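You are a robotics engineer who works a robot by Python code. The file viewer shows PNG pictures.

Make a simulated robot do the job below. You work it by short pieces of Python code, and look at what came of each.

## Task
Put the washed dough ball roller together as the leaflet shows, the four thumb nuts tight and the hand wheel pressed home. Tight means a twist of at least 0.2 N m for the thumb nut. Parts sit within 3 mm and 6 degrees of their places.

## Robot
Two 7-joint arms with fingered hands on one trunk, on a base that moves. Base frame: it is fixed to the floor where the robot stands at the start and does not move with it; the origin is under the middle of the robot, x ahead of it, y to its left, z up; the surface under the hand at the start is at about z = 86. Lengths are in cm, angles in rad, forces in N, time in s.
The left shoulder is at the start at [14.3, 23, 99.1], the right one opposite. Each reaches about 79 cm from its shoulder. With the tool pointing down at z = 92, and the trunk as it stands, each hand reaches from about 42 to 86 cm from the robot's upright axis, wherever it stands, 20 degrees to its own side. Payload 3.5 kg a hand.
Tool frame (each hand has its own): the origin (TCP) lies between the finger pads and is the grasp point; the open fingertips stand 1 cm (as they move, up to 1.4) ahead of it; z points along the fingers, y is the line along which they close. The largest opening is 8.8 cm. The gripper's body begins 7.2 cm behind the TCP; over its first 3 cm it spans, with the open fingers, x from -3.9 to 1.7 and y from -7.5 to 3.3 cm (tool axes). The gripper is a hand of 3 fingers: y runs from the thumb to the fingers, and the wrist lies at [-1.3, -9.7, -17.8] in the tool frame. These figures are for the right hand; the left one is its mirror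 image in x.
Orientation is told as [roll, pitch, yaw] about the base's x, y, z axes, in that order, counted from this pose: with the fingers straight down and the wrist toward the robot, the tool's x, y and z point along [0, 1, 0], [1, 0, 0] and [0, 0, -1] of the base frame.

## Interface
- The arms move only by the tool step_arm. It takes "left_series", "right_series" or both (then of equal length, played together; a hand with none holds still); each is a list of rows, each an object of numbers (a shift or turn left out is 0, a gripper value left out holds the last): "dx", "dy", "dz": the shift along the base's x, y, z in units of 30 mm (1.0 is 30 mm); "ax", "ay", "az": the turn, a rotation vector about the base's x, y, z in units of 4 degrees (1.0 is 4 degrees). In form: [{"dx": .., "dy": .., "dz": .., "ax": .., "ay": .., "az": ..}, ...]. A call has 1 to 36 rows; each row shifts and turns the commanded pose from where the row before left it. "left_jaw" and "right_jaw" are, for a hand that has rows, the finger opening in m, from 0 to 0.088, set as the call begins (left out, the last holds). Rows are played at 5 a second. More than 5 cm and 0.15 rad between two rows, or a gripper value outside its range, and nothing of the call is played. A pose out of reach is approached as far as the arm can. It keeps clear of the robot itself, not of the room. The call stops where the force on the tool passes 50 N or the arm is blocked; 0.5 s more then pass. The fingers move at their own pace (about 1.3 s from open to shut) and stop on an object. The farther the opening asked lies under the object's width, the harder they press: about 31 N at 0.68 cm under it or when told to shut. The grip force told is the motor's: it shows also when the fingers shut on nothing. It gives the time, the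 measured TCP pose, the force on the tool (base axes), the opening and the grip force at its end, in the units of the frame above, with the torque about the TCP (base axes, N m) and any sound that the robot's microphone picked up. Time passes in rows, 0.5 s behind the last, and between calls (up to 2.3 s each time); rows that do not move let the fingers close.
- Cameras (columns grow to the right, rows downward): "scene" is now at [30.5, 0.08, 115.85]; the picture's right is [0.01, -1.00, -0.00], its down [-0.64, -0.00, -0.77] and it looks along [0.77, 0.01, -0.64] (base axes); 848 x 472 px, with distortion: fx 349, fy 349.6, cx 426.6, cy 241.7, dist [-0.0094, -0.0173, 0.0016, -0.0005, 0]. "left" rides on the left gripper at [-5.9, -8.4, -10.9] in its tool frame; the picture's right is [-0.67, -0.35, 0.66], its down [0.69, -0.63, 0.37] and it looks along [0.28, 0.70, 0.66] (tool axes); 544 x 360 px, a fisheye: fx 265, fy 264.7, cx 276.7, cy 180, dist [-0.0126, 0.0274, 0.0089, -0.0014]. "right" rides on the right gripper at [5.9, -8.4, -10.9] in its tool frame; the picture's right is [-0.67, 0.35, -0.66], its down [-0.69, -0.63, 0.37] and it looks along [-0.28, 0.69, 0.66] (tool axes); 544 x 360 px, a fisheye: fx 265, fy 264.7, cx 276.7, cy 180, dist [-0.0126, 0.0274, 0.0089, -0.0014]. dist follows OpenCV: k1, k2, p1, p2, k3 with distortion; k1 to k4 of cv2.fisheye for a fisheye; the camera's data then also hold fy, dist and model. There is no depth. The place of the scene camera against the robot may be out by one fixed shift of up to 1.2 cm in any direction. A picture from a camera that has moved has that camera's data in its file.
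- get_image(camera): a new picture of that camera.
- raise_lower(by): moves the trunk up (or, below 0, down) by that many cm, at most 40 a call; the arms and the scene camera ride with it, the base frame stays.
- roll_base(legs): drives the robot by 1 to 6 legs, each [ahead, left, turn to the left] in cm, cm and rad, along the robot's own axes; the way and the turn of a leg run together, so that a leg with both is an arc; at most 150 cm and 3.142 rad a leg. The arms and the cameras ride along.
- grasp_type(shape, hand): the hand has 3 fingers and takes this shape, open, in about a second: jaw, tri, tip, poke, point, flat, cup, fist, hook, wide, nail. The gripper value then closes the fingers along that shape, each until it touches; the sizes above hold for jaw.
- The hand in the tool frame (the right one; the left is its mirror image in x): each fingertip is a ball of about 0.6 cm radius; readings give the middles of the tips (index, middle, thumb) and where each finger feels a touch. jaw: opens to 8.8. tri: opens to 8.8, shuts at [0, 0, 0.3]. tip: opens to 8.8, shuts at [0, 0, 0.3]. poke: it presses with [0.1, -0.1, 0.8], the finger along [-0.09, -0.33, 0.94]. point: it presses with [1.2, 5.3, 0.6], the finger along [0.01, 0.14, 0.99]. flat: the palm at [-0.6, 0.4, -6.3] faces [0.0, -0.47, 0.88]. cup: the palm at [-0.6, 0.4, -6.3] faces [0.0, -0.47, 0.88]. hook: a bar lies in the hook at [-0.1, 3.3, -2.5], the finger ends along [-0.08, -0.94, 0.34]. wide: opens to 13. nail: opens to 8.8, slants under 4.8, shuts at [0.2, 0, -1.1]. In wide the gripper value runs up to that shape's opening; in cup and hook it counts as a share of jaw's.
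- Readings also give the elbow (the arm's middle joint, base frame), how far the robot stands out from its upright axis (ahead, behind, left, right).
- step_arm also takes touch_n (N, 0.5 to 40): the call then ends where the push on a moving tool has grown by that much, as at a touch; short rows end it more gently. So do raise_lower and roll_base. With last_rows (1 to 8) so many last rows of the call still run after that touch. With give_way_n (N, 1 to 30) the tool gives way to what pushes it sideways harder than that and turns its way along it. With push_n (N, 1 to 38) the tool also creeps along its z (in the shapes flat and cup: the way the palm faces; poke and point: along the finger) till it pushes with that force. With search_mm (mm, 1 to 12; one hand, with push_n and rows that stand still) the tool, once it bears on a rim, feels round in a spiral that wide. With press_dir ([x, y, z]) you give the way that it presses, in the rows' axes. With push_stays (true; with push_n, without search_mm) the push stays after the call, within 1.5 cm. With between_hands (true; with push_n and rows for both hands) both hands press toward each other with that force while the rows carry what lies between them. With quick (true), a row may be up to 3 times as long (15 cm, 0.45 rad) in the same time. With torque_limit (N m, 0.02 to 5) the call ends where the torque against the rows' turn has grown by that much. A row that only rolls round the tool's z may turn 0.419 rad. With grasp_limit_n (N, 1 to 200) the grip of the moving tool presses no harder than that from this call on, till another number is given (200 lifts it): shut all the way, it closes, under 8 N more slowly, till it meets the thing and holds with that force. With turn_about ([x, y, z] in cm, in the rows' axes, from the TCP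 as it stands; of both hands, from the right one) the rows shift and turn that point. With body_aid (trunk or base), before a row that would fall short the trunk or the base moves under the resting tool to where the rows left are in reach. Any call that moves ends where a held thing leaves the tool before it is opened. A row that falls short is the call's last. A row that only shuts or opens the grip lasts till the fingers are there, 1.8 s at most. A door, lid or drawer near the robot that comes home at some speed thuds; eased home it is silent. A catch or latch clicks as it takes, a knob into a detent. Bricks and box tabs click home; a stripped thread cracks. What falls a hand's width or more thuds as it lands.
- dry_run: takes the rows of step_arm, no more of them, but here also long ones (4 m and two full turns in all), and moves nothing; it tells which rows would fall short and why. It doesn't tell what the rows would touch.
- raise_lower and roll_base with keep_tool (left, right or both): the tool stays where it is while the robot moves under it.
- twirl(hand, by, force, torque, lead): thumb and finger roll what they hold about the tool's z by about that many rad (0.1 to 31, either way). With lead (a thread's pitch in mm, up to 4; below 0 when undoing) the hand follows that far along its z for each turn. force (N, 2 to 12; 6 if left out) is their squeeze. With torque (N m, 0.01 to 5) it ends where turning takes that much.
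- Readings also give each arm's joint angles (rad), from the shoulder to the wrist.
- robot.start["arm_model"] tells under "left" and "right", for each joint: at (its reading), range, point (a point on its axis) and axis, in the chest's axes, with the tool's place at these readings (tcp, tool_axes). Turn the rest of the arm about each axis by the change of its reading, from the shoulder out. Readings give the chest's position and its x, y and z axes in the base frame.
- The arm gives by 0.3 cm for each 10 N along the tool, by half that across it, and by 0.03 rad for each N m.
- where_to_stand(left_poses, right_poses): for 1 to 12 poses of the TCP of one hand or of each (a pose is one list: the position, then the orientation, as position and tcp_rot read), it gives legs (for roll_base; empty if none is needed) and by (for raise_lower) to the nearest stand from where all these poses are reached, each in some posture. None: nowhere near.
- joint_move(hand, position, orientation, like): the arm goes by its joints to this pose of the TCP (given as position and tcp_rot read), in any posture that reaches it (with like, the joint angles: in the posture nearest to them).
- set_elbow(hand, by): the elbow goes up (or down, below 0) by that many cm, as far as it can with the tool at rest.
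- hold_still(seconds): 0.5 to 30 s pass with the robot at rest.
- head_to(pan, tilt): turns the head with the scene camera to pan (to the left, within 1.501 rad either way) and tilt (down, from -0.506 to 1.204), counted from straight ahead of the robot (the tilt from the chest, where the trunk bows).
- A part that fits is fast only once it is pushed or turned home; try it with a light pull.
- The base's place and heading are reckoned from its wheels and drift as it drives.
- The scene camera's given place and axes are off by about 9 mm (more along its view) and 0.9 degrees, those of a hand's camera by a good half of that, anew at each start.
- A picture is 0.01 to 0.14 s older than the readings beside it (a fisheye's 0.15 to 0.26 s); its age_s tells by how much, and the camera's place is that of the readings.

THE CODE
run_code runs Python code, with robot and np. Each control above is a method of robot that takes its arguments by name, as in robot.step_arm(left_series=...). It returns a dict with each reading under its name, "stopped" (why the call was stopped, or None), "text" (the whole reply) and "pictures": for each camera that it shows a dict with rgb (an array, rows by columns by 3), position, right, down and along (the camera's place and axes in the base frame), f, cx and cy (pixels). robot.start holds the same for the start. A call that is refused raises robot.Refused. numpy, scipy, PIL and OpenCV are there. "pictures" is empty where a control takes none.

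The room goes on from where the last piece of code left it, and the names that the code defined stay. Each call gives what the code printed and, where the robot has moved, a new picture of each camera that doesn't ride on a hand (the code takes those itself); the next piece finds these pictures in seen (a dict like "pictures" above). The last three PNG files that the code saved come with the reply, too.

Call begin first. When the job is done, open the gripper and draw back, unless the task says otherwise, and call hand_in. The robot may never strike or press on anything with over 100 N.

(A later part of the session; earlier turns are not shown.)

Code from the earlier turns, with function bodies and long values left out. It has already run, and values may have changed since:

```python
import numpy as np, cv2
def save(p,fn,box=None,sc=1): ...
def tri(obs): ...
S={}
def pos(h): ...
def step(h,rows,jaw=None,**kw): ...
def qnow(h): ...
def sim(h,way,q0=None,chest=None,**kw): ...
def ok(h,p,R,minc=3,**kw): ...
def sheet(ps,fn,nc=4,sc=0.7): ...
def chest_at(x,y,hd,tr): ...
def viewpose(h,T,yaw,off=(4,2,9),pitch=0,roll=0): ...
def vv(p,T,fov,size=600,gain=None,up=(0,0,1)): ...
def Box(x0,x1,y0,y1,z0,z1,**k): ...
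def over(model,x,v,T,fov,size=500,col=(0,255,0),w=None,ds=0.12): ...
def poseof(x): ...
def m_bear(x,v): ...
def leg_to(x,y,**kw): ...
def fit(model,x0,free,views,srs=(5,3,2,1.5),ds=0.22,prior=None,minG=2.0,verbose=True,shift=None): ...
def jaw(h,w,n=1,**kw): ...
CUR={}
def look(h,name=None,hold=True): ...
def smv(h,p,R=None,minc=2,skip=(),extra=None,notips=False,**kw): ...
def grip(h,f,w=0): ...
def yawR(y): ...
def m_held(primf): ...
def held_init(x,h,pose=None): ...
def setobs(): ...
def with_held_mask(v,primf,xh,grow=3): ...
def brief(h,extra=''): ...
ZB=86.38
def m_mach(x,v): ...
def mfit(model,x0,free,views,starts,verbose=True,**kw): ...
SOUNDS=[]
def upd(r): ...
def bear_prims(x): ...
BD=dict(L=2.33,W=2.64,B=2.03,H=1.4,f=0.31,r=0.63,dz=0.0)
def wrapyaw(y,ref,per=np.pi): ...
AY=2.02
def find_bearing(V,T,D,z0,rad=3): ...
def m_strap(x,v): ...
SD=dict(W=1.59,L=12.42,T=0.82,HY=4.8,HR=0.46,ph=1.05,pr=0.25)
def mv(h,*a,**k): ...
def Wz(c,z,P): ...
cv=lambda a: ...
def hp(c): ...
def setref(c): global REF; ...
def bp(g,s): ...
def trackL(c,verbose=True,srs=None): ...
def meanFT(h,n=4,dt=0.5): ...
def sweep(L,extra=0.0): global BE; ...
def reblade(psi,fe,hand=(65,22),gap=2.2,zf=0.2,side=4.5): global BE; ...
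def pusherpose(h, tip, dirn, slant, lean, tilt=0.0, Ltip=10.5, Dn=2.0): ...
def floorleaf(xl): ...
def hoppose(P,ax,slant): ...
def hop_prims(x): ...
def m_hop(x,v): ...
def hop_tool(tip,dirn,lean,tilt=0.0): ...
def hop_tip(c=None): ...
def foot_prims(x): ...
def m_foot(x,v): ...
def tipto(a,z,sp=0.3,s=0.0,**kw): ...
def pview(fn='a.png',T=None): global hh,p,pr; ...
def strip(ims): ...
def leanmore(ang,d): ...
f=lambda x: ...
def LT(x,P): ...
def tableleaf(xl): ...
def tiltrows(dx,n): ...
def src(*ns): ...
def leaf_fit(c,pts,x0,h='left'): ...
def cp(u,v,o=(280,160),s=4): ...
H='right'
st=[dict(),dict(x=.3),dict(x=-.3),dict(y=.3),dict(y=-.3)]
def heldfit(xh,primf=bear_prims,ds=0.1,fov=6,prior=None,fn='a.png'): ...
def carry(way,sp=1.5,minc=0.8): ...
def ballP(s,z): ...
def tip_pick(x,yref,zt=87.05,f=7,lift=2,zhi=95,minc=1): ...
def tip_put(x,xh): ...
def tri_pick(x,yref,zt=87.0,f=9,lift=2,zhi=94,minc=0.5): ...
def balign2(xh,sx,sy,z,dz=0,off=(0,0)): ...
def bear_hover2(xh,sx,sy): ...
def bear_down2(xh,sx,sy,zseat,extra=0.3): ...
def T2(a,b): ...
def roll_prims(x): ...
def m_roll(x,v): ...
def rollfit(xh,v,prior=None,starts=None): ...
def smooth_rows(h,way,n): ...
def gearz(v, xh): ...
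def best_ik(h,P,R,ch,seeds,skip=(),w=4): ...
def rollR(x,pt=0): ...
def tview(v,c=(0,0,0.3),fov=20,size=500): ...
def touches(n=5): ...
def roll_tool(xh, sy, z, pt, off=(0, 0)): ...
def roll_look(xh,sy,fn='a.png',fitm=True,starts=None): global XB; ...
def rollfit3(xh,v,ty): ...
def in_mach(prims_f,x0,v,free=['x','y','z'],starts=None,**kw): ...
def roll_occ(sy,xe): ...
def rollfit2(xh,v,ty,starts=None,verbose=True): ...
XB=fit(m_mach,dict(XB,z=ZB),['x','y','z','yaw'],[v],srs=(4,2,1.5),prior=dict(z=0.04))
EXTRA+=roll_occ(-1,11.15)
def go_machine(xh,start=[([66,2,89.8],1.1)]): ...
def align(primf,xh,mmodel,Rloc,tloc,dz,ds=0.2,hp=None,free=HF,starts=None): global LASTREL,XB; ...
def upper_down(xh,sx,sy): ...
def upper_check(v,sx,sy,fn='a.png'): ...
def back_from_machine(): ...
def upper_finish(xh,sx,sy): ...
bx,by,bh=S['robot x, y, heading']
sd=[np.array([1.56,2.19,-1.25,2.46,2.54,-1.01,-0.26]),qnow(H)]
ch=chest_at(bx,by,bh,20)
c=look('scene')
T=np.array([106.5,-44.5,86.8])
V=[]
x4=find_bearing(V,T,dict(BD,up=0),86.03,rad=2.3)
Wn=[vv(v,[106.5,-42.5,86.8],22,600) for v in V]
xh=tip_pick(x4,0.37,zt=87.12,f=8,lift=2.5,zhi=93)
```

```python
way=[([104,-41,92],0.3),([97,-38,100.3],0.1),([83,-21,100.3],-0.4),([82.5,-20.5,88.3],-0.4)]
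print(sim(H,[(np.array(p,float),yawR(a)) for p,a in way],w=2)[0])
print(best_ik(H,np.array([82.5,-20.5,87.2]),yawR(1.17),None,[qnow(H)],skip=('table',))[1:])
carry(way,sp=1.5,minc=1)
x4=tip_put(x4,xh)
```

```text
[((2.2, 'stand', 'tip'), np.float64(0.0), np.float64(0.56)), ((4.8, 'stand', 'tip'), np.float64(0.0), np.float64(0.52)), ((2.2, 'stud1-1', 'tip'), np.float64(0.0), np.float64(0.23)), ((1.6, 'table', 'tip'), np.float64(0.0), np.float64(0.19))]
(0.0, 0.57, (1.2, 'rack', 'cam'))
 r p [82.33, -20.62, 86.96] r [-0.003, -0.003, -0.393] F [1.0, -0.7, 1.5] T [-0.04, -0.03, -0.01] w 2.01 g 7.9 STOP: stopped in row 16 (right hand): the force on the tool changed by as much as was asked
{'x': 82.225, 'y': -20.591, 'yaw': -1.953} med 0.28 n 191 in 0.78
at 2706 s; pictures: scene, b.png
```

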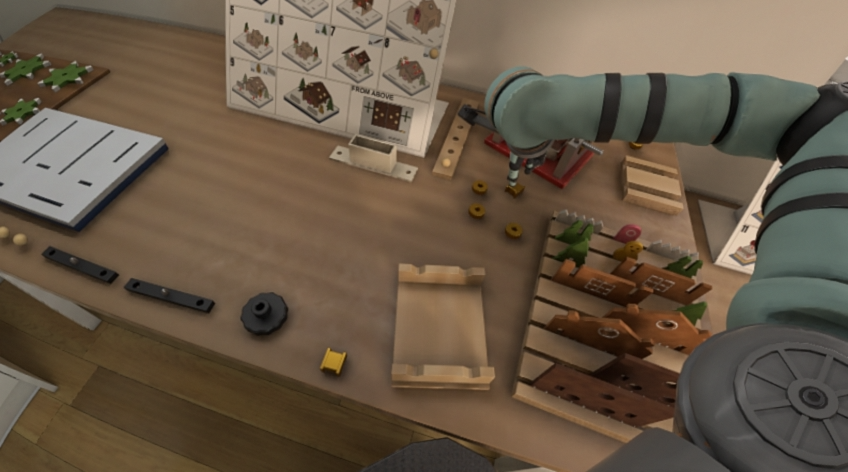

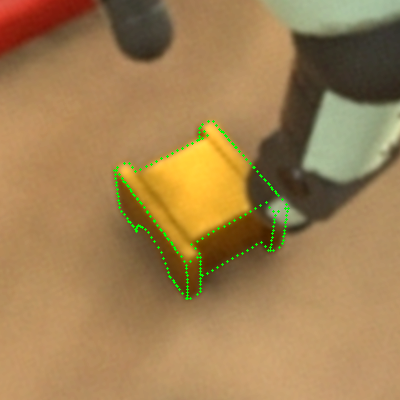

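```python
mv(H,d=[0,0,8],sp=1.5,quiet=True)
smv(H,[82.2,-20.6,98],yawR(1.19),sp=2,quiet=True,minc=1.5)
xh=tri_pick(x4,1.2,zt=87.22,f=9,zhi=95,lift=2.5)
```

```text
{'x': 82.285, 'y': -20.542, 'yaw': 1.185} med 0.14 n 160 in 0.88
 r p [82.43, -20.59, 87.29] r [0.003, 0.003, 1.184] F [0.1, 0.0, -0.2] T [-0.02, 0.01, -0.02] w 3.45 g 0.1 
 r p [82.43, -20.6, 87.29] r [0.003, 0.003, 1.184] F [-0.1, -0.1, 0.8] T [0.02, 0.0, 0.0] w 1.79 g 8.5 
   tips [[0.62, 1.43, 0.24], [-0.68, 1.34, 0.45], [-0.09, -1.69, 0.2]]
[[0.64, 1.02, 0.25], [-0.75, 1.03, 0.41], [-0.05, -1.33, 0.23]]
{'tx': 0.146, 'ty': -0.52, 'tz': 1.25, 'a': 0.092, 'b': -0.027, 'c': 0.051} med 0.38 n 79 in 0.75
[-0.18, -0.02, -0.7] 9.3 1.43 [[0.72, 1.21, 0.32], [-0.71, 1.2, 0.37], [0.04, -1.49, 0.22]] [[1.1, 1.17, 1.0], [-0.41, 1.12, 0.97], [0.11, -1.12, 0.35]]
at 2726 s; pictures: scene, a.png
```

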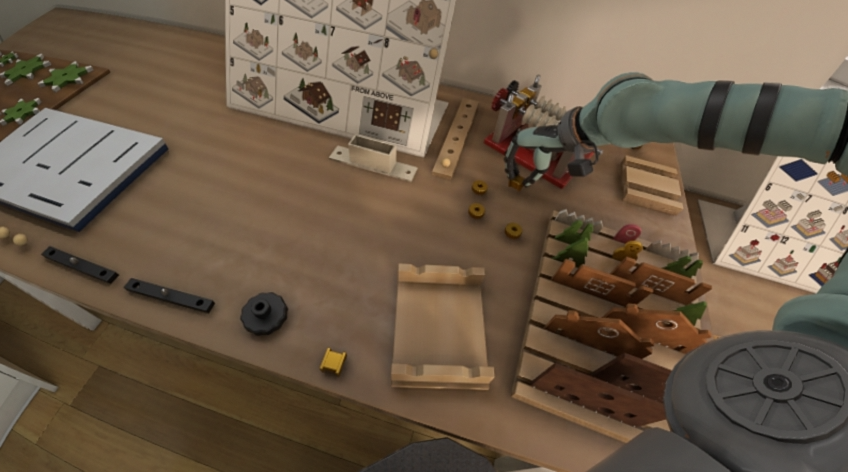

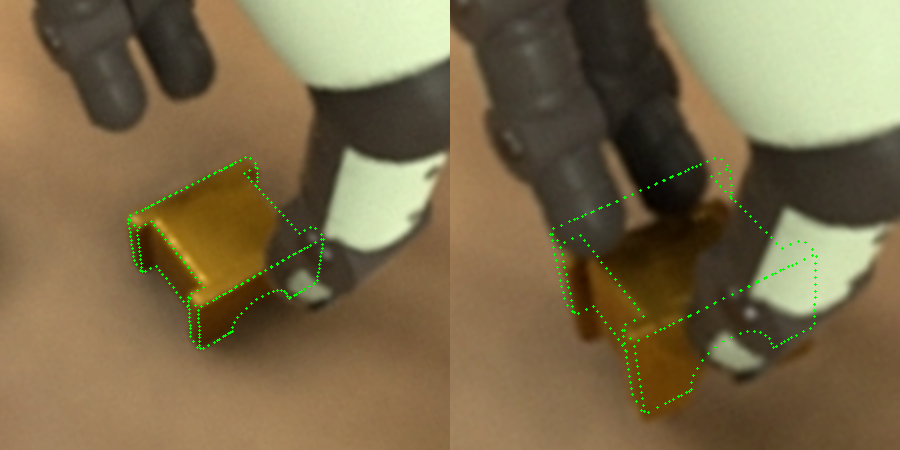

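```python
r=mv(H,d=[0,0,-2.3],sp=0.3,touch_n=1.5); print(S.get(H+'_touch'))
v=look(H); w1=vv(v,v['tcp']-[0,0,1],8,500)
jaw(H,3.6,n=4); CUR.pop(H,None); mv(H,d=[0,0,2.5],sp=0.5,quiet=True); v=look(H)
sheet([w1,vv(v,[82.3,-20.6,87],8,500)],'a.png',2,1); print(SOUNDS[-1:])
```

```text
r p [82.4, -20.58, 88.35] r [0.003, 0.003, 1.184] F [0.3, -0.3, -0.7] T [-0.03, 0.02, -0.01] w 1.41 g 9.2 STOP: stopped in row 7 (right hand): the force on the tool changed by as much as was asked
[[1.12, 1.24, 0.96], [-0.4, 1.14, 0.98], [0.13, -1.08, 0.4]]
[(846.9, 'heard: thud')]
at 2732 s; pictures: scene, a.png
```

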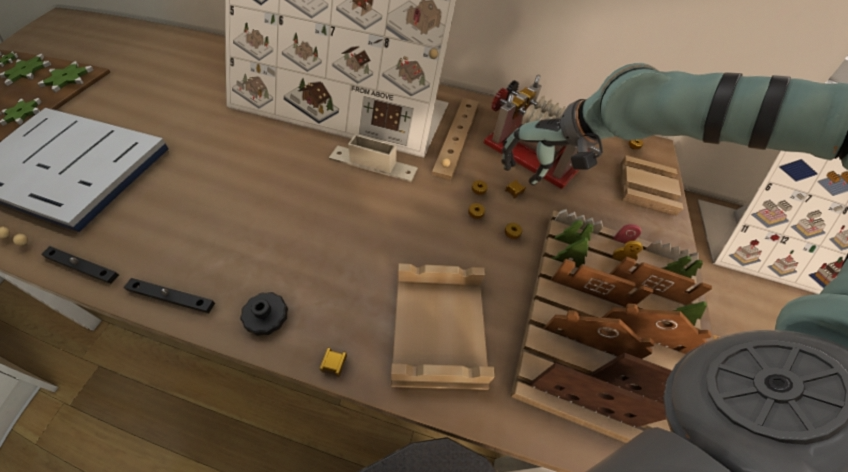

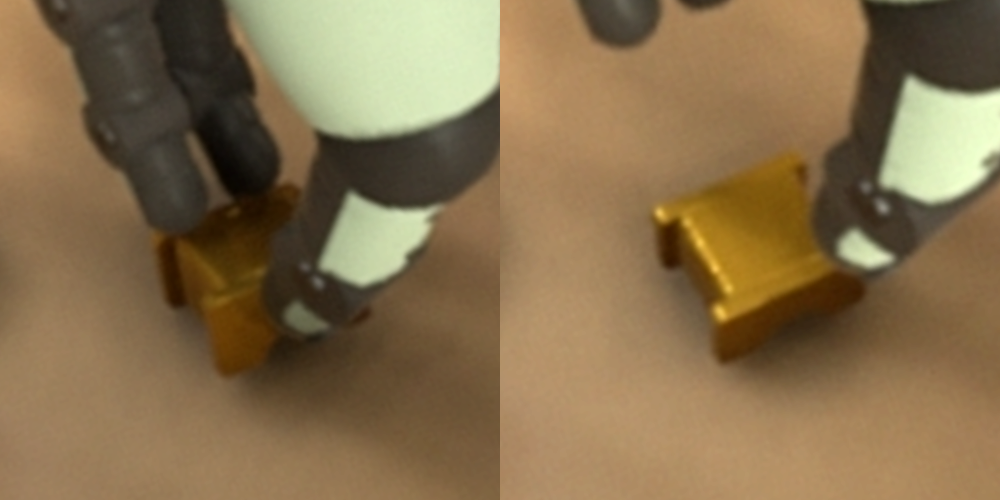

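```python
def tri_pick2(x,yref,up=0.12,f=9,lift=1.5,zhi=94,minc=0.5):
    x=dict(x); x['yaw']=wrapyaw(x['yaw'],yref); R=yawR(x['yaw'])
    if S[H+'_shape']!='tri': upd(robot.grasp_type(shape='tri',hand=H))
    jaw(H,3.4,n=4)
    smv(H,[x['x'],x['y'],zhi],R,quiet=True,sp=2.5,minc=minc); smv(H,[x['x'],x['y'],89.6],R,quiet=True,minc=minc)
    v=look(H); x=mfit(m_bear,x,['x','y','yaw'],[v],st+[dict(yaw=.15),dict(yaw=-.15)],srs=(5,2.5,1.5),ds=0.12); w1=over(m_bear,x,v,[x['x'],x['y'],87.5],8,450)
    R=yawR(x['yaw']); P=np.array([x['x'],x['y'],87.3])+R@[0,0.08,0]
    mv(H,P+[0,0,1.6],R,quiet=True); r=mv(H,P,R,sp=0.3,touch_n=3,quiet=True)
    if r['stopped']: save(w1,'a.png'); return None
    r=mv(H,P-[0,0,0.8],R,sp=0.06,touch_n=2.0); CUR.pop(H,None)
    step(H,[dict(dz=up/3)]+[{}]*2); CUR.pop(H,None); print(pos(H))
    xh=held_init(x,H); grip(H,f); print(S.get(H+'_touch'))
    mv(H,d=[0,0,0.6],sp=0.2,quiet=True); mv(H,d=[0,0,lift-0.6],sp=0.4,quiet=True)
    xh,v=heldfit(xh,fn=None,prior=dict(tz=0.15,a=.06,b=.06,c=.15)); sheet([w1,over(m_held(bear_prims),xh,v,v['tcp'],6,450)],'a.png',2,1)
    return xh
x4=mfit(m_bear,dict(x4,yaw=1.19),['x','y','yaw'],[v],st+[dict(x=-.2,y=-.6),dict(y=-.5)],srs=(6,3,1.5),ds=0.12)
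xh=tri_pick2(x4,1.2,zhi=91)
```

```text
{'x': 82.446, 'y': -20.707, 'yaw': 1.095} med 0.18 n 181 in 0.85
{'x': 82.439, 'y': -20.71, 'yaw': 1.096} med 0.20 n 169 in 0.83
 r p [82.35, -20.83, 87.07] r [0.001, -0.006, 1.094] F [-0.5, 0.3, 1.8] T [-0.02, 0.04, 0.0] w 3.42 g 0.0 STOP: stopped in row 7 (right hand): the force on the tool changed by as much as was asked
[ 82.53 -20.82  87.04]
 r p [82.53, -20.81, 87.01] r [0.001, -0.006, 1.094] F [0.0, -0.3, 0.2] T [0.04, 0.03, 0.0] w 2.08 g 9.2 
   tips [[0.7, 1.47, 0.31], [-0.79, 1.55, 0.29], [-0.03, -1.65, 0.25]]
[[0.61, 1.14, 0.25], [-0.85, 1.18, 0.33], [-0.01, -1.24, 0.18]]
{'tx': 0.047, 'ty': -0.12, 'tz': 1.045, 'a': 0.009, 'b': 0.012, 'c': 0.003} med 0.16 n 106 in 0.84
[-0.12, -0.03, -0.66] 9.1 2.02 [[0.7, 1.47, 0.31], [-0.74, 1.46, 0.28], [-0.03, -1.65, 0.25]] [[0.74, 1.13, 0.36], [-0.72, 1.07, 0.22], [-0.05, -1.22, 0.25]]
at 2744 s; pictures: scene, a.png
```

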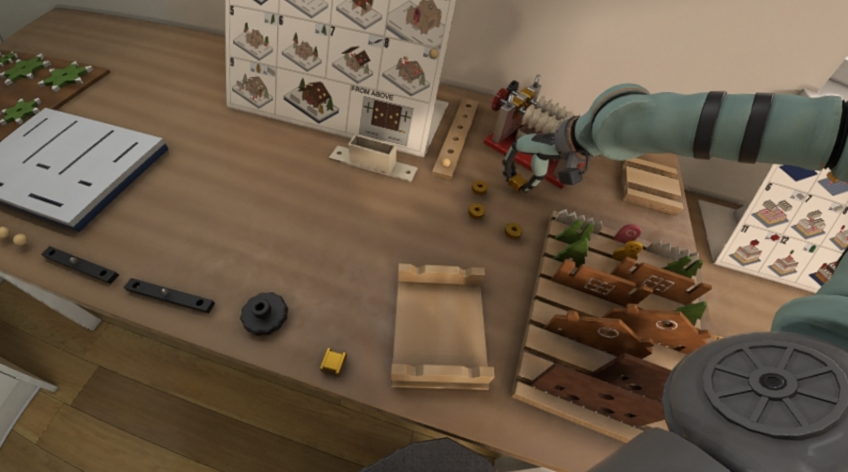

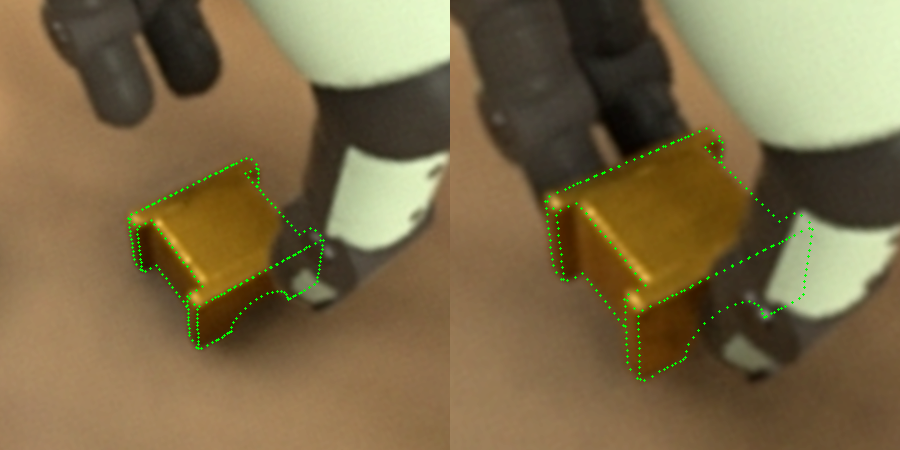

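```python
upd(robot.hold_still(seconds=2)); xh,v=heldfit(xh,fn=None)
assert abs(xh['a'])<0.06 and S['right_gripper_width']>1.65
carry([([82.6,-20.8,94],1.2),([85,-22,100.5],1.27)],sp=1.2)
xh,v=bear_hover2(xh,1,1)
```

```text
{'tx': 0.048, 'ty': -0.115, 'tz': 1.051, 'a': 0.008, 'b': 0.015, 'c': 0.001} med 0.17 n 108 in 0.80
[-0.11, -0.12, -0.77] 9.5 2.02 [[0.7, 1.47, 0.31], [-0.74, 1.46, 0.28], [-0.03, -1.65, 0.25]] [[0.68, 1.1, 0.27], [-0.71, 1.15, 0.26], [0.0, -1.19, 0.17]]
held [0.057, -0.116, 1.048, 0.007, 0.019, -0.002] in 0.69 n 107 | base [95.972, -22.009, 86.367, -1.871] in 0.69 n 636 F [0.36, 0.11, -0.89]
  in machine frame [6.74 1.92 9.59] [ 0. -0. -0.]
held [0.068, -0.122, 1.058, 0.012, 0.027, -0.001] in 0.79 n 104 | base [95.9, -22.03, 86.394, -1.871] in 0.68 n 624 F [-0.12, -0.36, -0.62]
  in machine frame [6.84 2.04 9.07] [-0.01 -0.01 -0.  ]
held [0.067, -0.131, 1.058, 0.017, 0.026, -0.007] in 0.73 n 102 | base [95.955, -22.079, 86.373, -1.87] in 0.68 n 614 F [0.39, 0.04, -0.73]
  in machine frame [6.69 2.01 8.74] [-0.01 -0.    0.01]
at 2757 s; pictures: scene, a.png
```

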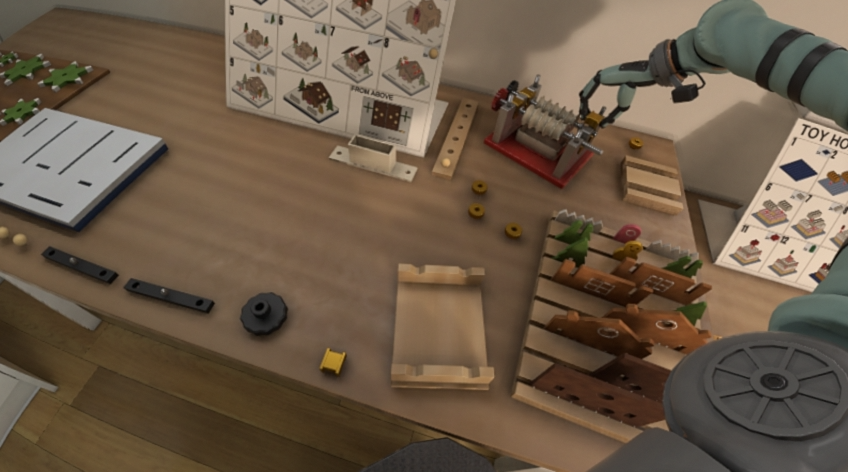

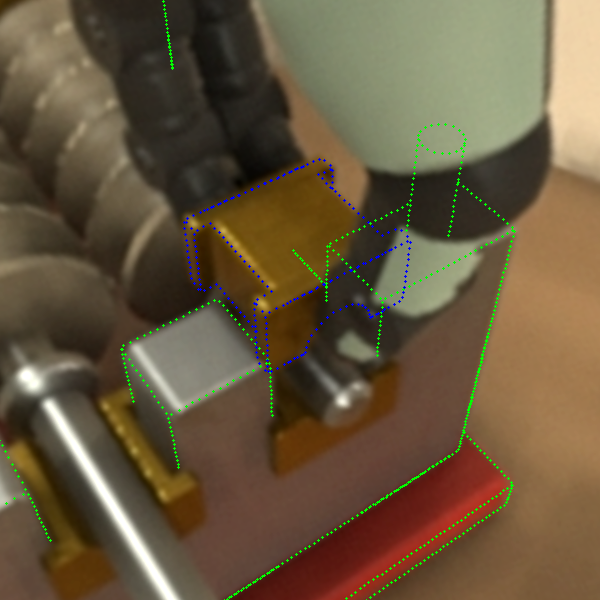

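```python
mv(H,d=poseof(XB)[0]@[0.06,0,0],sp=0.1,quiet=True)
print(upper_finish(xh,1,1))
```

```text
r p [95.92, -29.0, 95.76] r [-0.019, -0.021, 1.268] F [0.3, 0.0, -0.3] T [0.01, -0.01, -0.04] w 2.02 g 8.7 STOP: stopped in row 6 (right hand): the force on the tool changed by as much as was asked
[[0.71, 1.08, 0.37], [-0.68, 1.09, 0.3], [0.03, -1.2, 0.27]]
held [0.093, -0.141, 1.072, 0.014, 0.025, 0.012] in 0.85 n 87 | base [95.882, -22.018, 86.388, -1.87] in 0.69 n 614 F [0.34, 0.28, -0.57]
  in machine frame [6.88 2.   8.37] [-0.01  0.   -0.01]
too high 8.366864986286785
False
at 2759 s; pictures: scene, b.png
```

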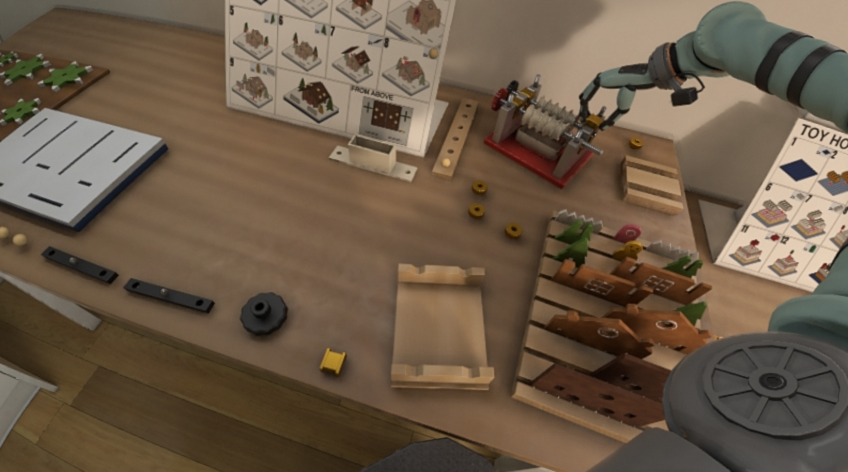

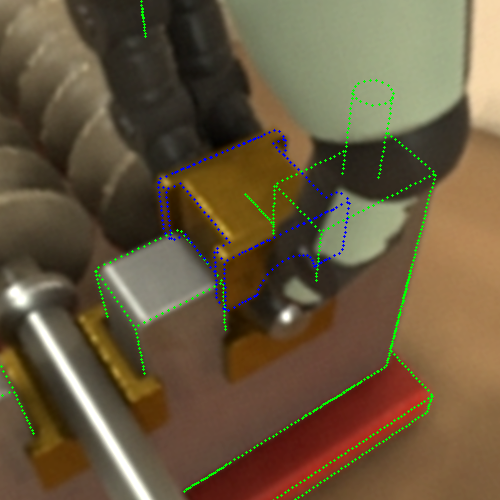

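```python
mv(H,d=poseof(XB)[0]@[-0.1,0.01,0.08],sp=0.1,quiet=True)
print(upper_finish(xh,1,1))
```

```text
r p [95.98, -29.12, 95.3] r [-0.019, -0.021, 1.268] F [-0.2, -0.1, 0.6] T [0.03, 0.02, 0.01] w 2.01 g 9.1 STOP: stopped in row 8 (right hand): the force on the tool changed by as much as was asked
[[0.65, 1.12, 0.33], [-0.89, 1.09, 0.28], [-0.01, -1.32, 0.14]]
held [0.071, -0.173, 1.075, 0.011, 0.039, -0.015] in 0.80 n 101 | base [95.932, -22.062, 86.375, -1.87] in 0.72 n 612 F [-0.27, -0.89, -0.19]
  in machine frame [6.8  2.02 7.95] [-0.02  0.    0.01]
[None, [-0.57, 2.97, 0.27], None] [-0.07, -0.84, 0.59]
 r p [95.92, -29.02, 97.93] r [-0.019, -0.021, 1.268] F [0.1, -0.4, 1.2] T [0.0, -0.02, 0.05] w 2.75 g 0.0 
upper at [6.77 2.   7.07] in 0.82
True
at 2768 s; pictures: scene, b.png, a.png
```

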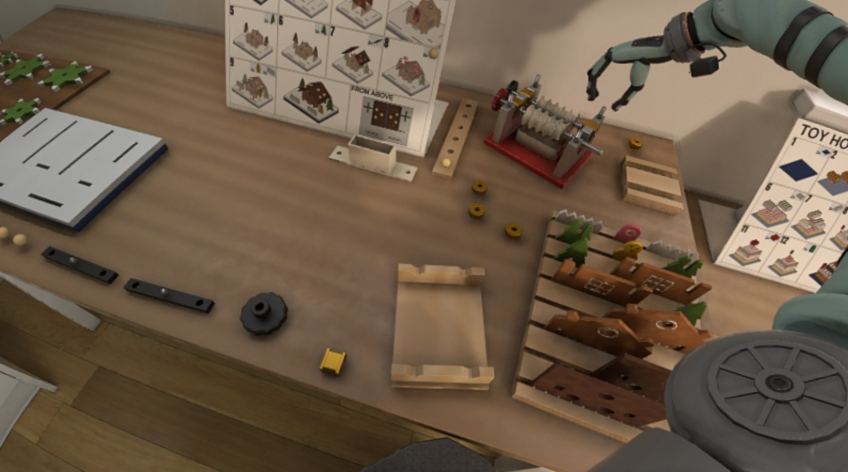

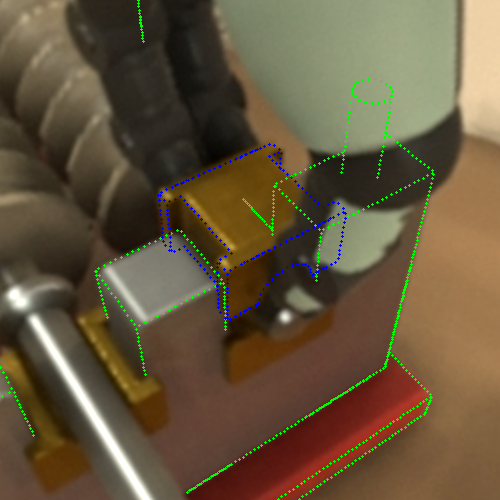

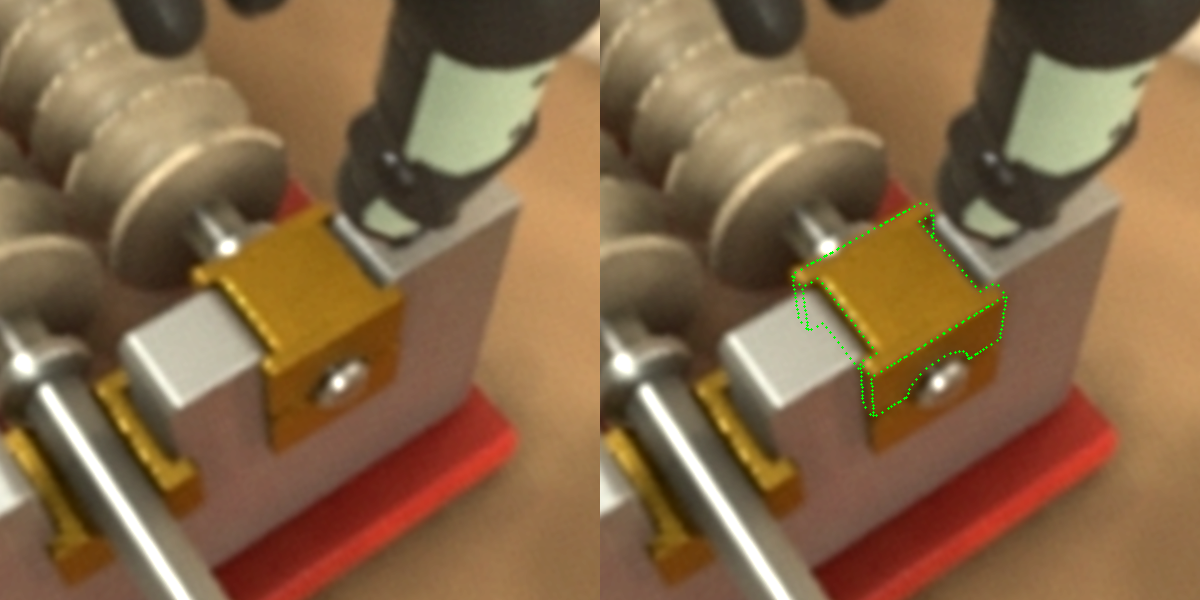

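```python
EXTRA.append(Box(5.62,7.95,AY-1.32,AY+1.32,7.02,8.5,occ=1))
back_from_machine(); smv(H,[66,-2,101],yawR(1.5),sp=2.5,quiet=True)
leg_to(10,-38); CUR.clear()
V=[]; T=np.array([43.2,-8.2,86.8])
P,R=viewpose('right',T,1.6,(2,2,8)); print(ok(H,P,R,1.5)); smv('right',P,R,minc=1.5,sp=2.5,quiet=True); V.append(look('right'))
x3=find_bearing(V,T,dict(BD,up=0),86.03,rad=2.5)
yw=wrapyaw(x3['yaw'],1.6); print(sim(H,[(np.array([x3['x'],x3['y'],92]),yawR(yw)),(np.array([x3['x'],x3['y'],87.]),yawR(yw)),(np.array([49,-4,88.]),yawR(yw)),(np.array([58,2,88.]),yawR(1.3)),(np.array([63,3,88.]),yawR(1.1))],w=3.4,skip=('table',))[0])
```

```text
(True, ((4.2, 'rollers', 'tip'), np.float64(0.0), np.float64(0.25)), 'every row is in reach')
{'x': 42.904, 'y': -8.117, 'yaw': -1.383} med 0.24 n 183 in 0.77
[((3.6, 'rollers', 'tip'), np.float64(0.0), np.float64(0.28)), ((2.1, 'rollers', 'hand'), np.float64(0.0), np.float64(0.35)), ((2.6, 'rollers', 'hand'), np.float64(0.0), np.float64(0.45)), ((3.8, 'apron', 'tip'), np.float64(0.0), np.float64(0.71)), ((3.8, 'apron', 'tip'), np.float64(0.0), np.float64(1.06))]
at 2777 s; pictures: scene, a.png
```

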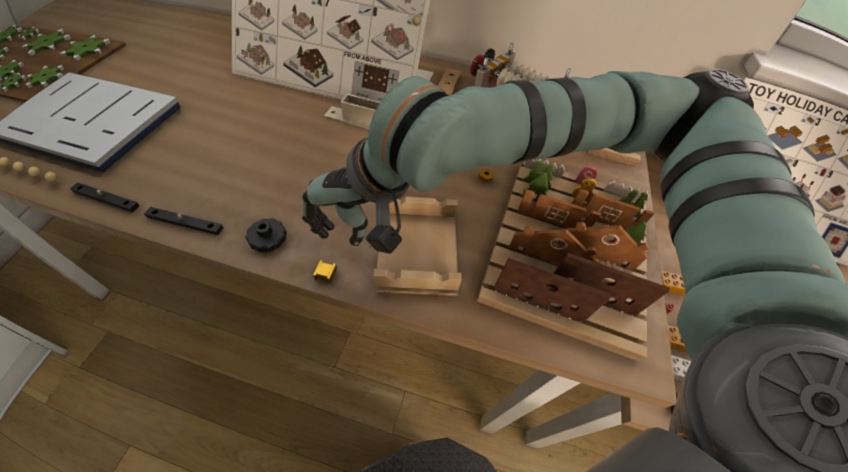

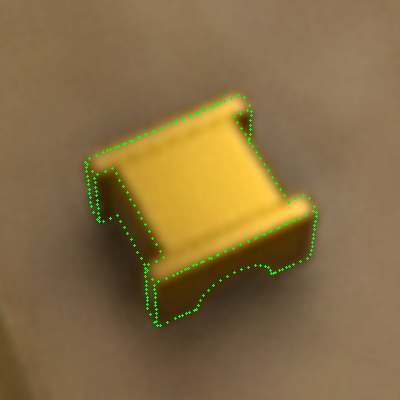

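```python
xh=tri_pick2(x3,1.6,zhi=92,lift=1.0)
if xh is not None and abs(xh['a'])<0.06:
    carry([([49,-4,88.1],1.7),([58,2,88.1],1.3),([63,3,88.1],1.1)],sp=1.2,minc=0.5)
    xh,v=heldfit(xh,fn='b.png')
```

```text
{'x': 42.889, 'y': -8.085, 'yaw': 1.777} med 0.26 n 166 in 0.80
 r p [42.89, -8.02, 86.97] r [0.0, 0.001, 1.781] F [-0.3, 0.4, 1.8] T [-0.02, 0.0, 0.0] w 3.44 g 0.1 STOP: stopped in row 7 (right hand): the force on the tool changed by as much as was asked
[43.06 -7.94 87.02]
 r p [43.05, -7.94, 87.03] r [0.0, -0.001, 1.781] F [0.5, 0.2, 0.5] T [0.02, 0.03, -0.01] w 1.81 g 9.0 
   tips [[0.79, 1.61, 0.35], [-0.8, 1.53, 0.35], [-0.03, -1.63, 0.27]]
[[0.72, 1.19, 0.29], [-0.75, 1.1, 0.33], [0.03, -1.12, 0.33]]
{'tx': 0.092, 'ty': -0.161, 'tz': 0.985, 'a': 0.011, 'b': 0.035, 'c': 0.023} med 0.25 n 109 in 0.83
[0.06, -0.37, -0.98] 9.0 1.8 [[0.79, 1.61, 0.35], [-0.8, 1.53, 0.35], [-0.03, -1.63, 0.27]] [[0.75, 1.19, 0.29], [-0.75, 1.15, 0.32], [-0.09, -1.2, 0.27]]
{'tx': 0.065, 'ty': -0.141, 'tz': 1.017, 'a': 0.011, 'b': 0.009, 'c': 0.017} med 0.30 n 106 in 0.79
[0.03, -0.03, -0.76] 8.9 1.8 [[0.79, 1.61, 0.35], [-0.68, 1.45, 0.43], [-0.03, -1.63, 0.27]] [[0.69, 1.27, 0.36], [-0.72, 1.13, 0.44], [0.03, -1.23, 0.36]]
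at 2796 s; pictures: scene, a.png, b.png
```

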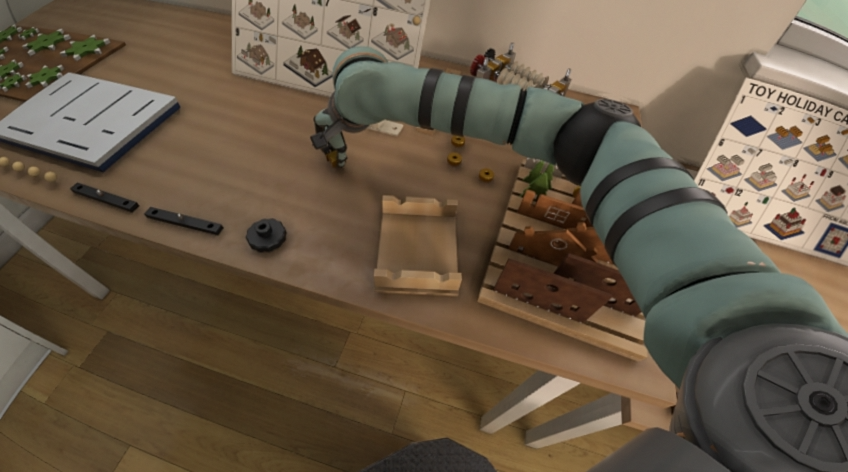

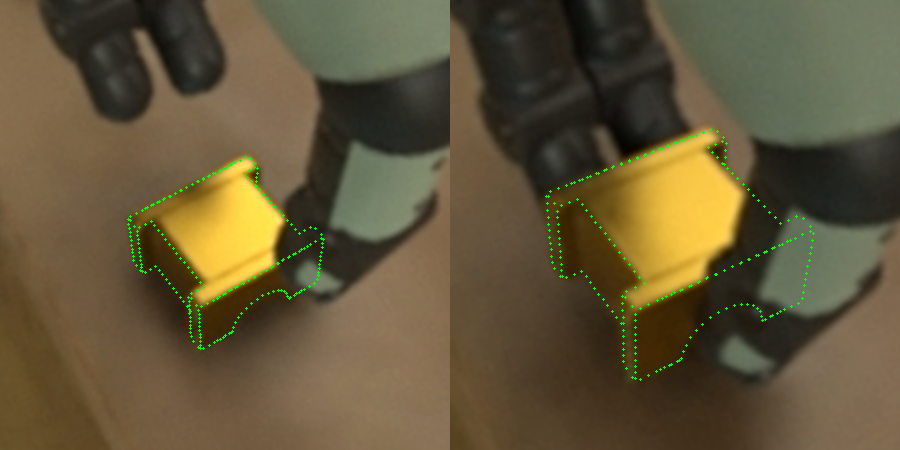

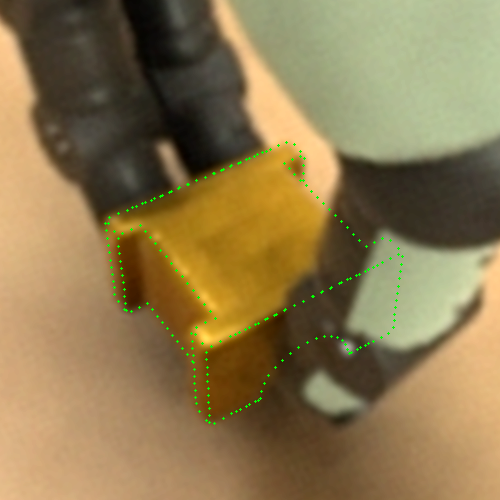

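```python
mv(H,d=[0,0,0.8],sp=0.4,quiet=True)
leg_to(20.3,-30,keep_tool='right'); CUR.clear(); print(S['robot x, y, heading']); brief(H)
xh,v=heldfit(xh,fn=None)
assert abs(xh['a'])<0.06 and S['right_gripper_width']>1.6
carry([([67,0,90],1.15),([72,-7,93],1.2),([84,-20,98],1.27),([87,-24,100.5],1.27)],sp=1.5)
v=look(H); XB=mfit(m_mach,dict(XB,z=ZB),['x','y','z','yaw'],[with_held_mask(v,bear_prims,xh)],st,srs=(6,3,1.5),prior=dict(z=0.04)); setobs()
xh,v=bear_hover2(xh,1,-1)
```

```text
[20.45, -29.99, 0.869]
 r p [63.2, 2.9, 88.82] r [0.0, 0.005, 1.101] F [-0.2, 0.2, 0.0] T [0.0, -0.01, 0.03] w 1.81 g 8.7 
{'tx': 0.072, 'ty': -0.133, 'tz': 1.039, 'a': 0.009, 'b': 0.019, 'c': 0.018} med 0.20 n 102 in 0.85
[-0.05, -0.4, -0.52] 8.6 1.81 [[0.79, 1.61, 0.35], [-0.68, 1.45, 0.43], [-0.03, -1.63, 0.27]] [[0.71, 1.18, 0.34], [-0.66, 1.11, 0.38], [0.04, -1.18, 0.22]]
{'x': 95.92, 'y': -21.92, 'z': 86.383, 'yaw': -1.871} med 0.28 n 717 in 0.73
held [0.087, -0.134, 1.047, 0.01, 0.02, 0.016] in 0.86 n 101 | base [95.86, -21.891, 86.38, -1.871] in 0.69 n 813 F [-0.31, 0.01, -0.38]
  in machine frame [ 6.9  -1.89  9.6 ] [0. 0. 0.]
held [0.127, -0.113, 1.047, 0.003, 0.037, 0.04] in 0.75 n 99 | base [95.808, -21.862, 86.378, -1.871] in 0.70 n 810 F [-0.33, -0.02, -0.66]
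  in machine frame [ 6.61 -2.09  8.91] [-0.02  0.01 -0.02]
held [0.145, -0.119, 1.047, 0.004, 0.047, 0.031] in 0.75 n 97 | base [95.843, -21.986, 86.377, -1.871] in 0.70 n 811 F [-0.16, 0.18, -0.48]
  in machine frame [ 6.77 -2.08  8.81] [-0.02 -0.01  0.01]
at 2814 s; pictures: scene, a.png
```

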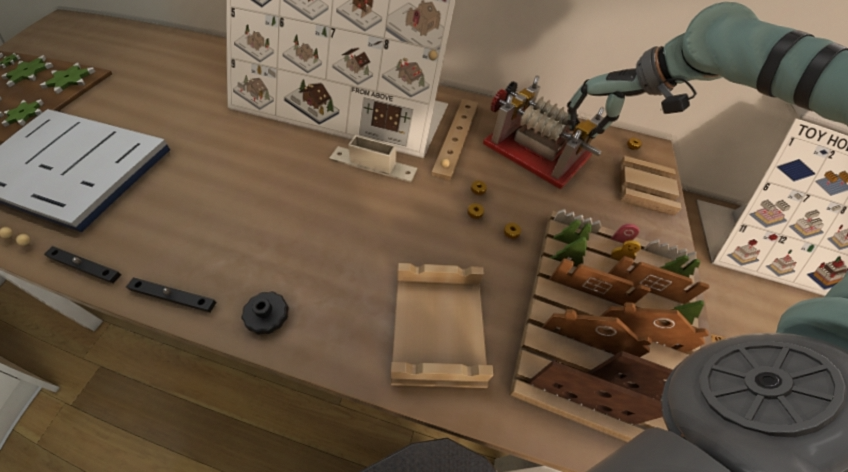

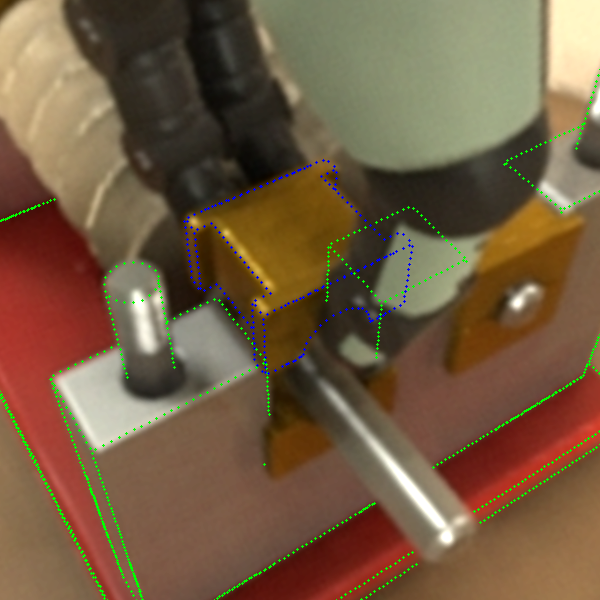

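```python
print(upper_finish(xh,1,-1))
```

```text
r p [92.1, -27.81, 95.35] r [-0.03, 0.001, 1.309] F [-0.8, -0.9, 0.5] T [0.06, 0.04, -0.02] w 1.98 g 9.2 STOP: stopped in row 12 (right hand): the force on the tool changed by as much as was asked
[[0.79, 1.01, 0.22], [-0.78, 1.17, 0.36], [0.02, -1.16, 0.14]]
held [0.15, -0.145, 1.06, 0.005, 0.06, 0.011] in 0.83 n 93 | base [95.814, -21.917, 86.362, -1.871] in 0.69 n 803 F [-0.09, -0.25, -0.29]
  in machine frame [ 6.82 -2.07  7.86] [-0.03 -0.01  0.02]
[None, [-0.6, 2.88, 0.06], None] [-0.08, -0.61, 0.73]
 r p [92.06, -27.79, 97.89] r [-0.03, 0.001, 1.311] F [0.6, -0.2, -0.2] T [-0.01, 0.03, 0.0] w 2.65 g 0.1 
upper at [ 6.8  -2.02  6.96] in 0.79
True
at 2822 s; pictures: scene, b.png, a.png
```

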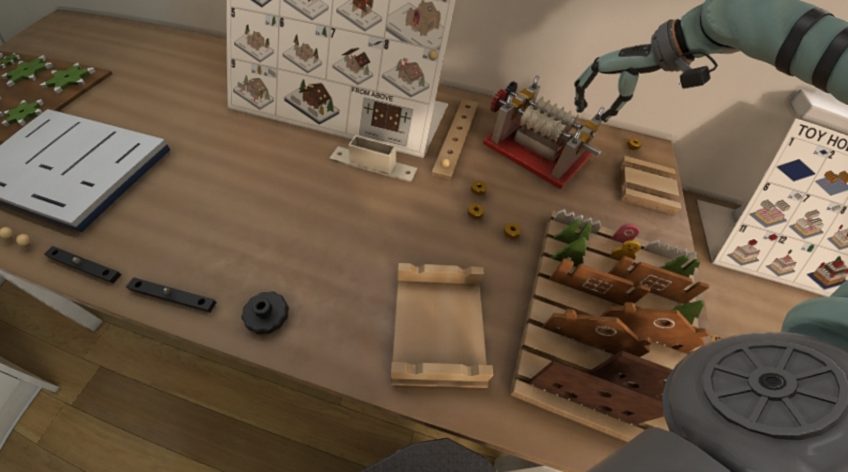

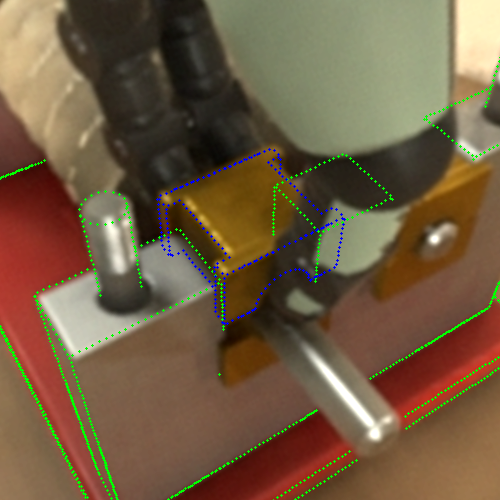

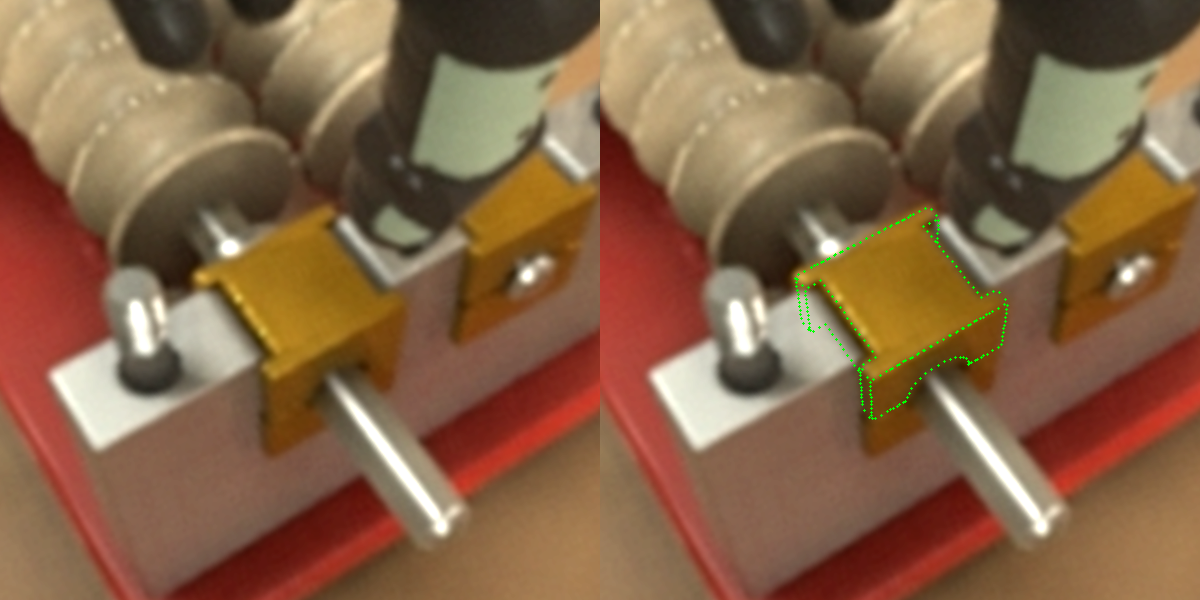

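```python
EXTRA.append(Box(5.62,7.95,-AY-1.32,-AY+1.32,7.02,8.5,occ=1))
back_from_machine(); smv(H,[62,4,100],yawR(0.8),sp=2.5,quiet=True)
bx,by,bh=S['robot x, y, heading']; sd=[qnow(H),np.array([1.56,2.19,-1.25,2.46,2.54,-1.01,-0.26])]
for (x_,y_,t) in ((bx,by,20),(bx,by,26),(12,-30,20),(10,-20,20),(16,-20,20),(5,-20,20),(5,-10,20),(12,-10,20),(0,-10,20)):
  ch=chest_at(x_,y_,bh,t); out=[]
  for P,yw in (([41.2,16.5,87],0.13),([39,31.5,87],0.1),([39,31.5,92],0.1),([60,8,88],1.0)): out.append(best_ik(H,np.array(P,float),yawR(yw),ch,sd,skip=('table',))[1:3])
  print(round(x_),round(y_),t,out)
for P,yw in (([41.2,16.5,87],0.13),([39,31.5,87],0.1),([58,12,88],0.9)): print('left',best_ik('left',np.array(P,float),yawR(yw),None,[qnow('left')],skip=('table',))[1:])
```

```text
20 -30 20 [(0.0, 0.19), (9.6, 0.03), (9.0, 0.03), (0.0, 0.71)]
20 -30 26 [(0.0, 0.13), (15.9, 0.14), (10.8, 0.03), (0.0, 0.87)]
12 -30 20 [(0.0, 0.25), (10.4, 0.16), (9.5, 0.17), (0.0, 0.87)]
10 -20 20 [(0.0, 0.12), (0.0, 0.08), (0.0, 0.22), (0.0, 0.54)]
16 -20 20 [(0.0, 0.12), (0.6, 0.03), (0.1, 0.03), (0.0, 0.4)]
5 -20 20 [(0.0, 0.07), (0.0, 0.19), (0.0, 0.31), (0.0, 0.69)]
5 -10 20 [(0.3, 0.03), (0.0, 0.15), (0.0, 0.2), (0.0, 0.42)]
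12 -10 20 [(0.0, 0.03), (0.0, 0.15), (0.0, 0.18), (0.0, 0.2)]
0 -10 20 [(0.0, 0.03), (0.0, 0.25), (0.0, 0.26), (0.0, 0.6)]
left (4.1, 0.03, (8.6, 'apron', 'hand'))
left (5.5, 0.03, (8.4, 'white', 'hand'))
left (20.4, 0.03, (15.7, 'apron', 'hand'))
at 2828 s; pictures: scene
```

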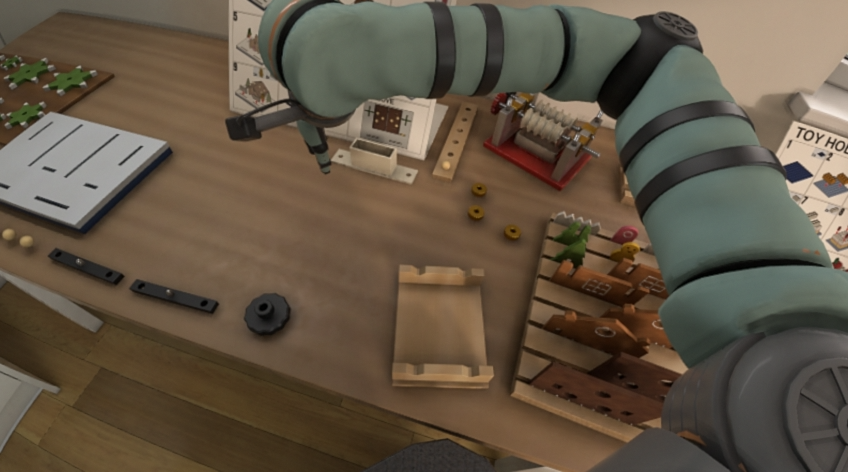

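```python
T=np.array([41.0,16.5,86.6]); V=[]
for yw in (1.0,0.45):
    P,R=viewpose('right',T,yw,(1,3,8)); print(ok(H,P,R,1.5)); smv('right',P,R,minc=1.5,sp=2.5,quiet=True); V.append(look('right'))
xs1=mfit(m_strap,dict(SD,x=41.0,y=16.5,z=86.03,yaw=0.13),['x','y','yaw'],V,[dict(x=a,y=b,yaw=c_) for a in (-.5,0,.5) for b in (-.4,.4) for c_ in (-.05,.05)],srs=(6,3,1.5),ds=0.2)
xs1b=fit(m_strap,xs1,['x','y','yaw','W','L','T','HY','HR','ph','pr'],V,srs=(3,1.5),ds=0.12,prior=dict(W=.1,L=.1,T=.1,HY=.1,HR=.1,ph=.2,pr=.1))
sheet([over(m_strap,xs1,v,T,16,700) for v in V],'a.png',2,1)
```

```text
(True, ((7.9, 'table', 'tip'), np.float64(0.0), np.float64(0.56)), 'every row is in reach')
(True, ((7.9, 'table', 'tip'), np.float64(0.0), np.float64(0.22)), 'every row is in reach')
{'x': 41.151, 'y': 16.527, 'yaw': 0.18} med 0.26 n 458 in 0.87
{'x': 41.112, 'y': 16.498, 'yaw': 0.18, 'W': 1.577, 'L': 12.391, 'T': 0.916, 'HY': 4.809, 'HR': 0.444, 'ph': 1.083, 'pr': 0.143} med 0.10 n 765 in 0.95 maxshift 0.02
at 2834 s; pictures: scene, a.png
```

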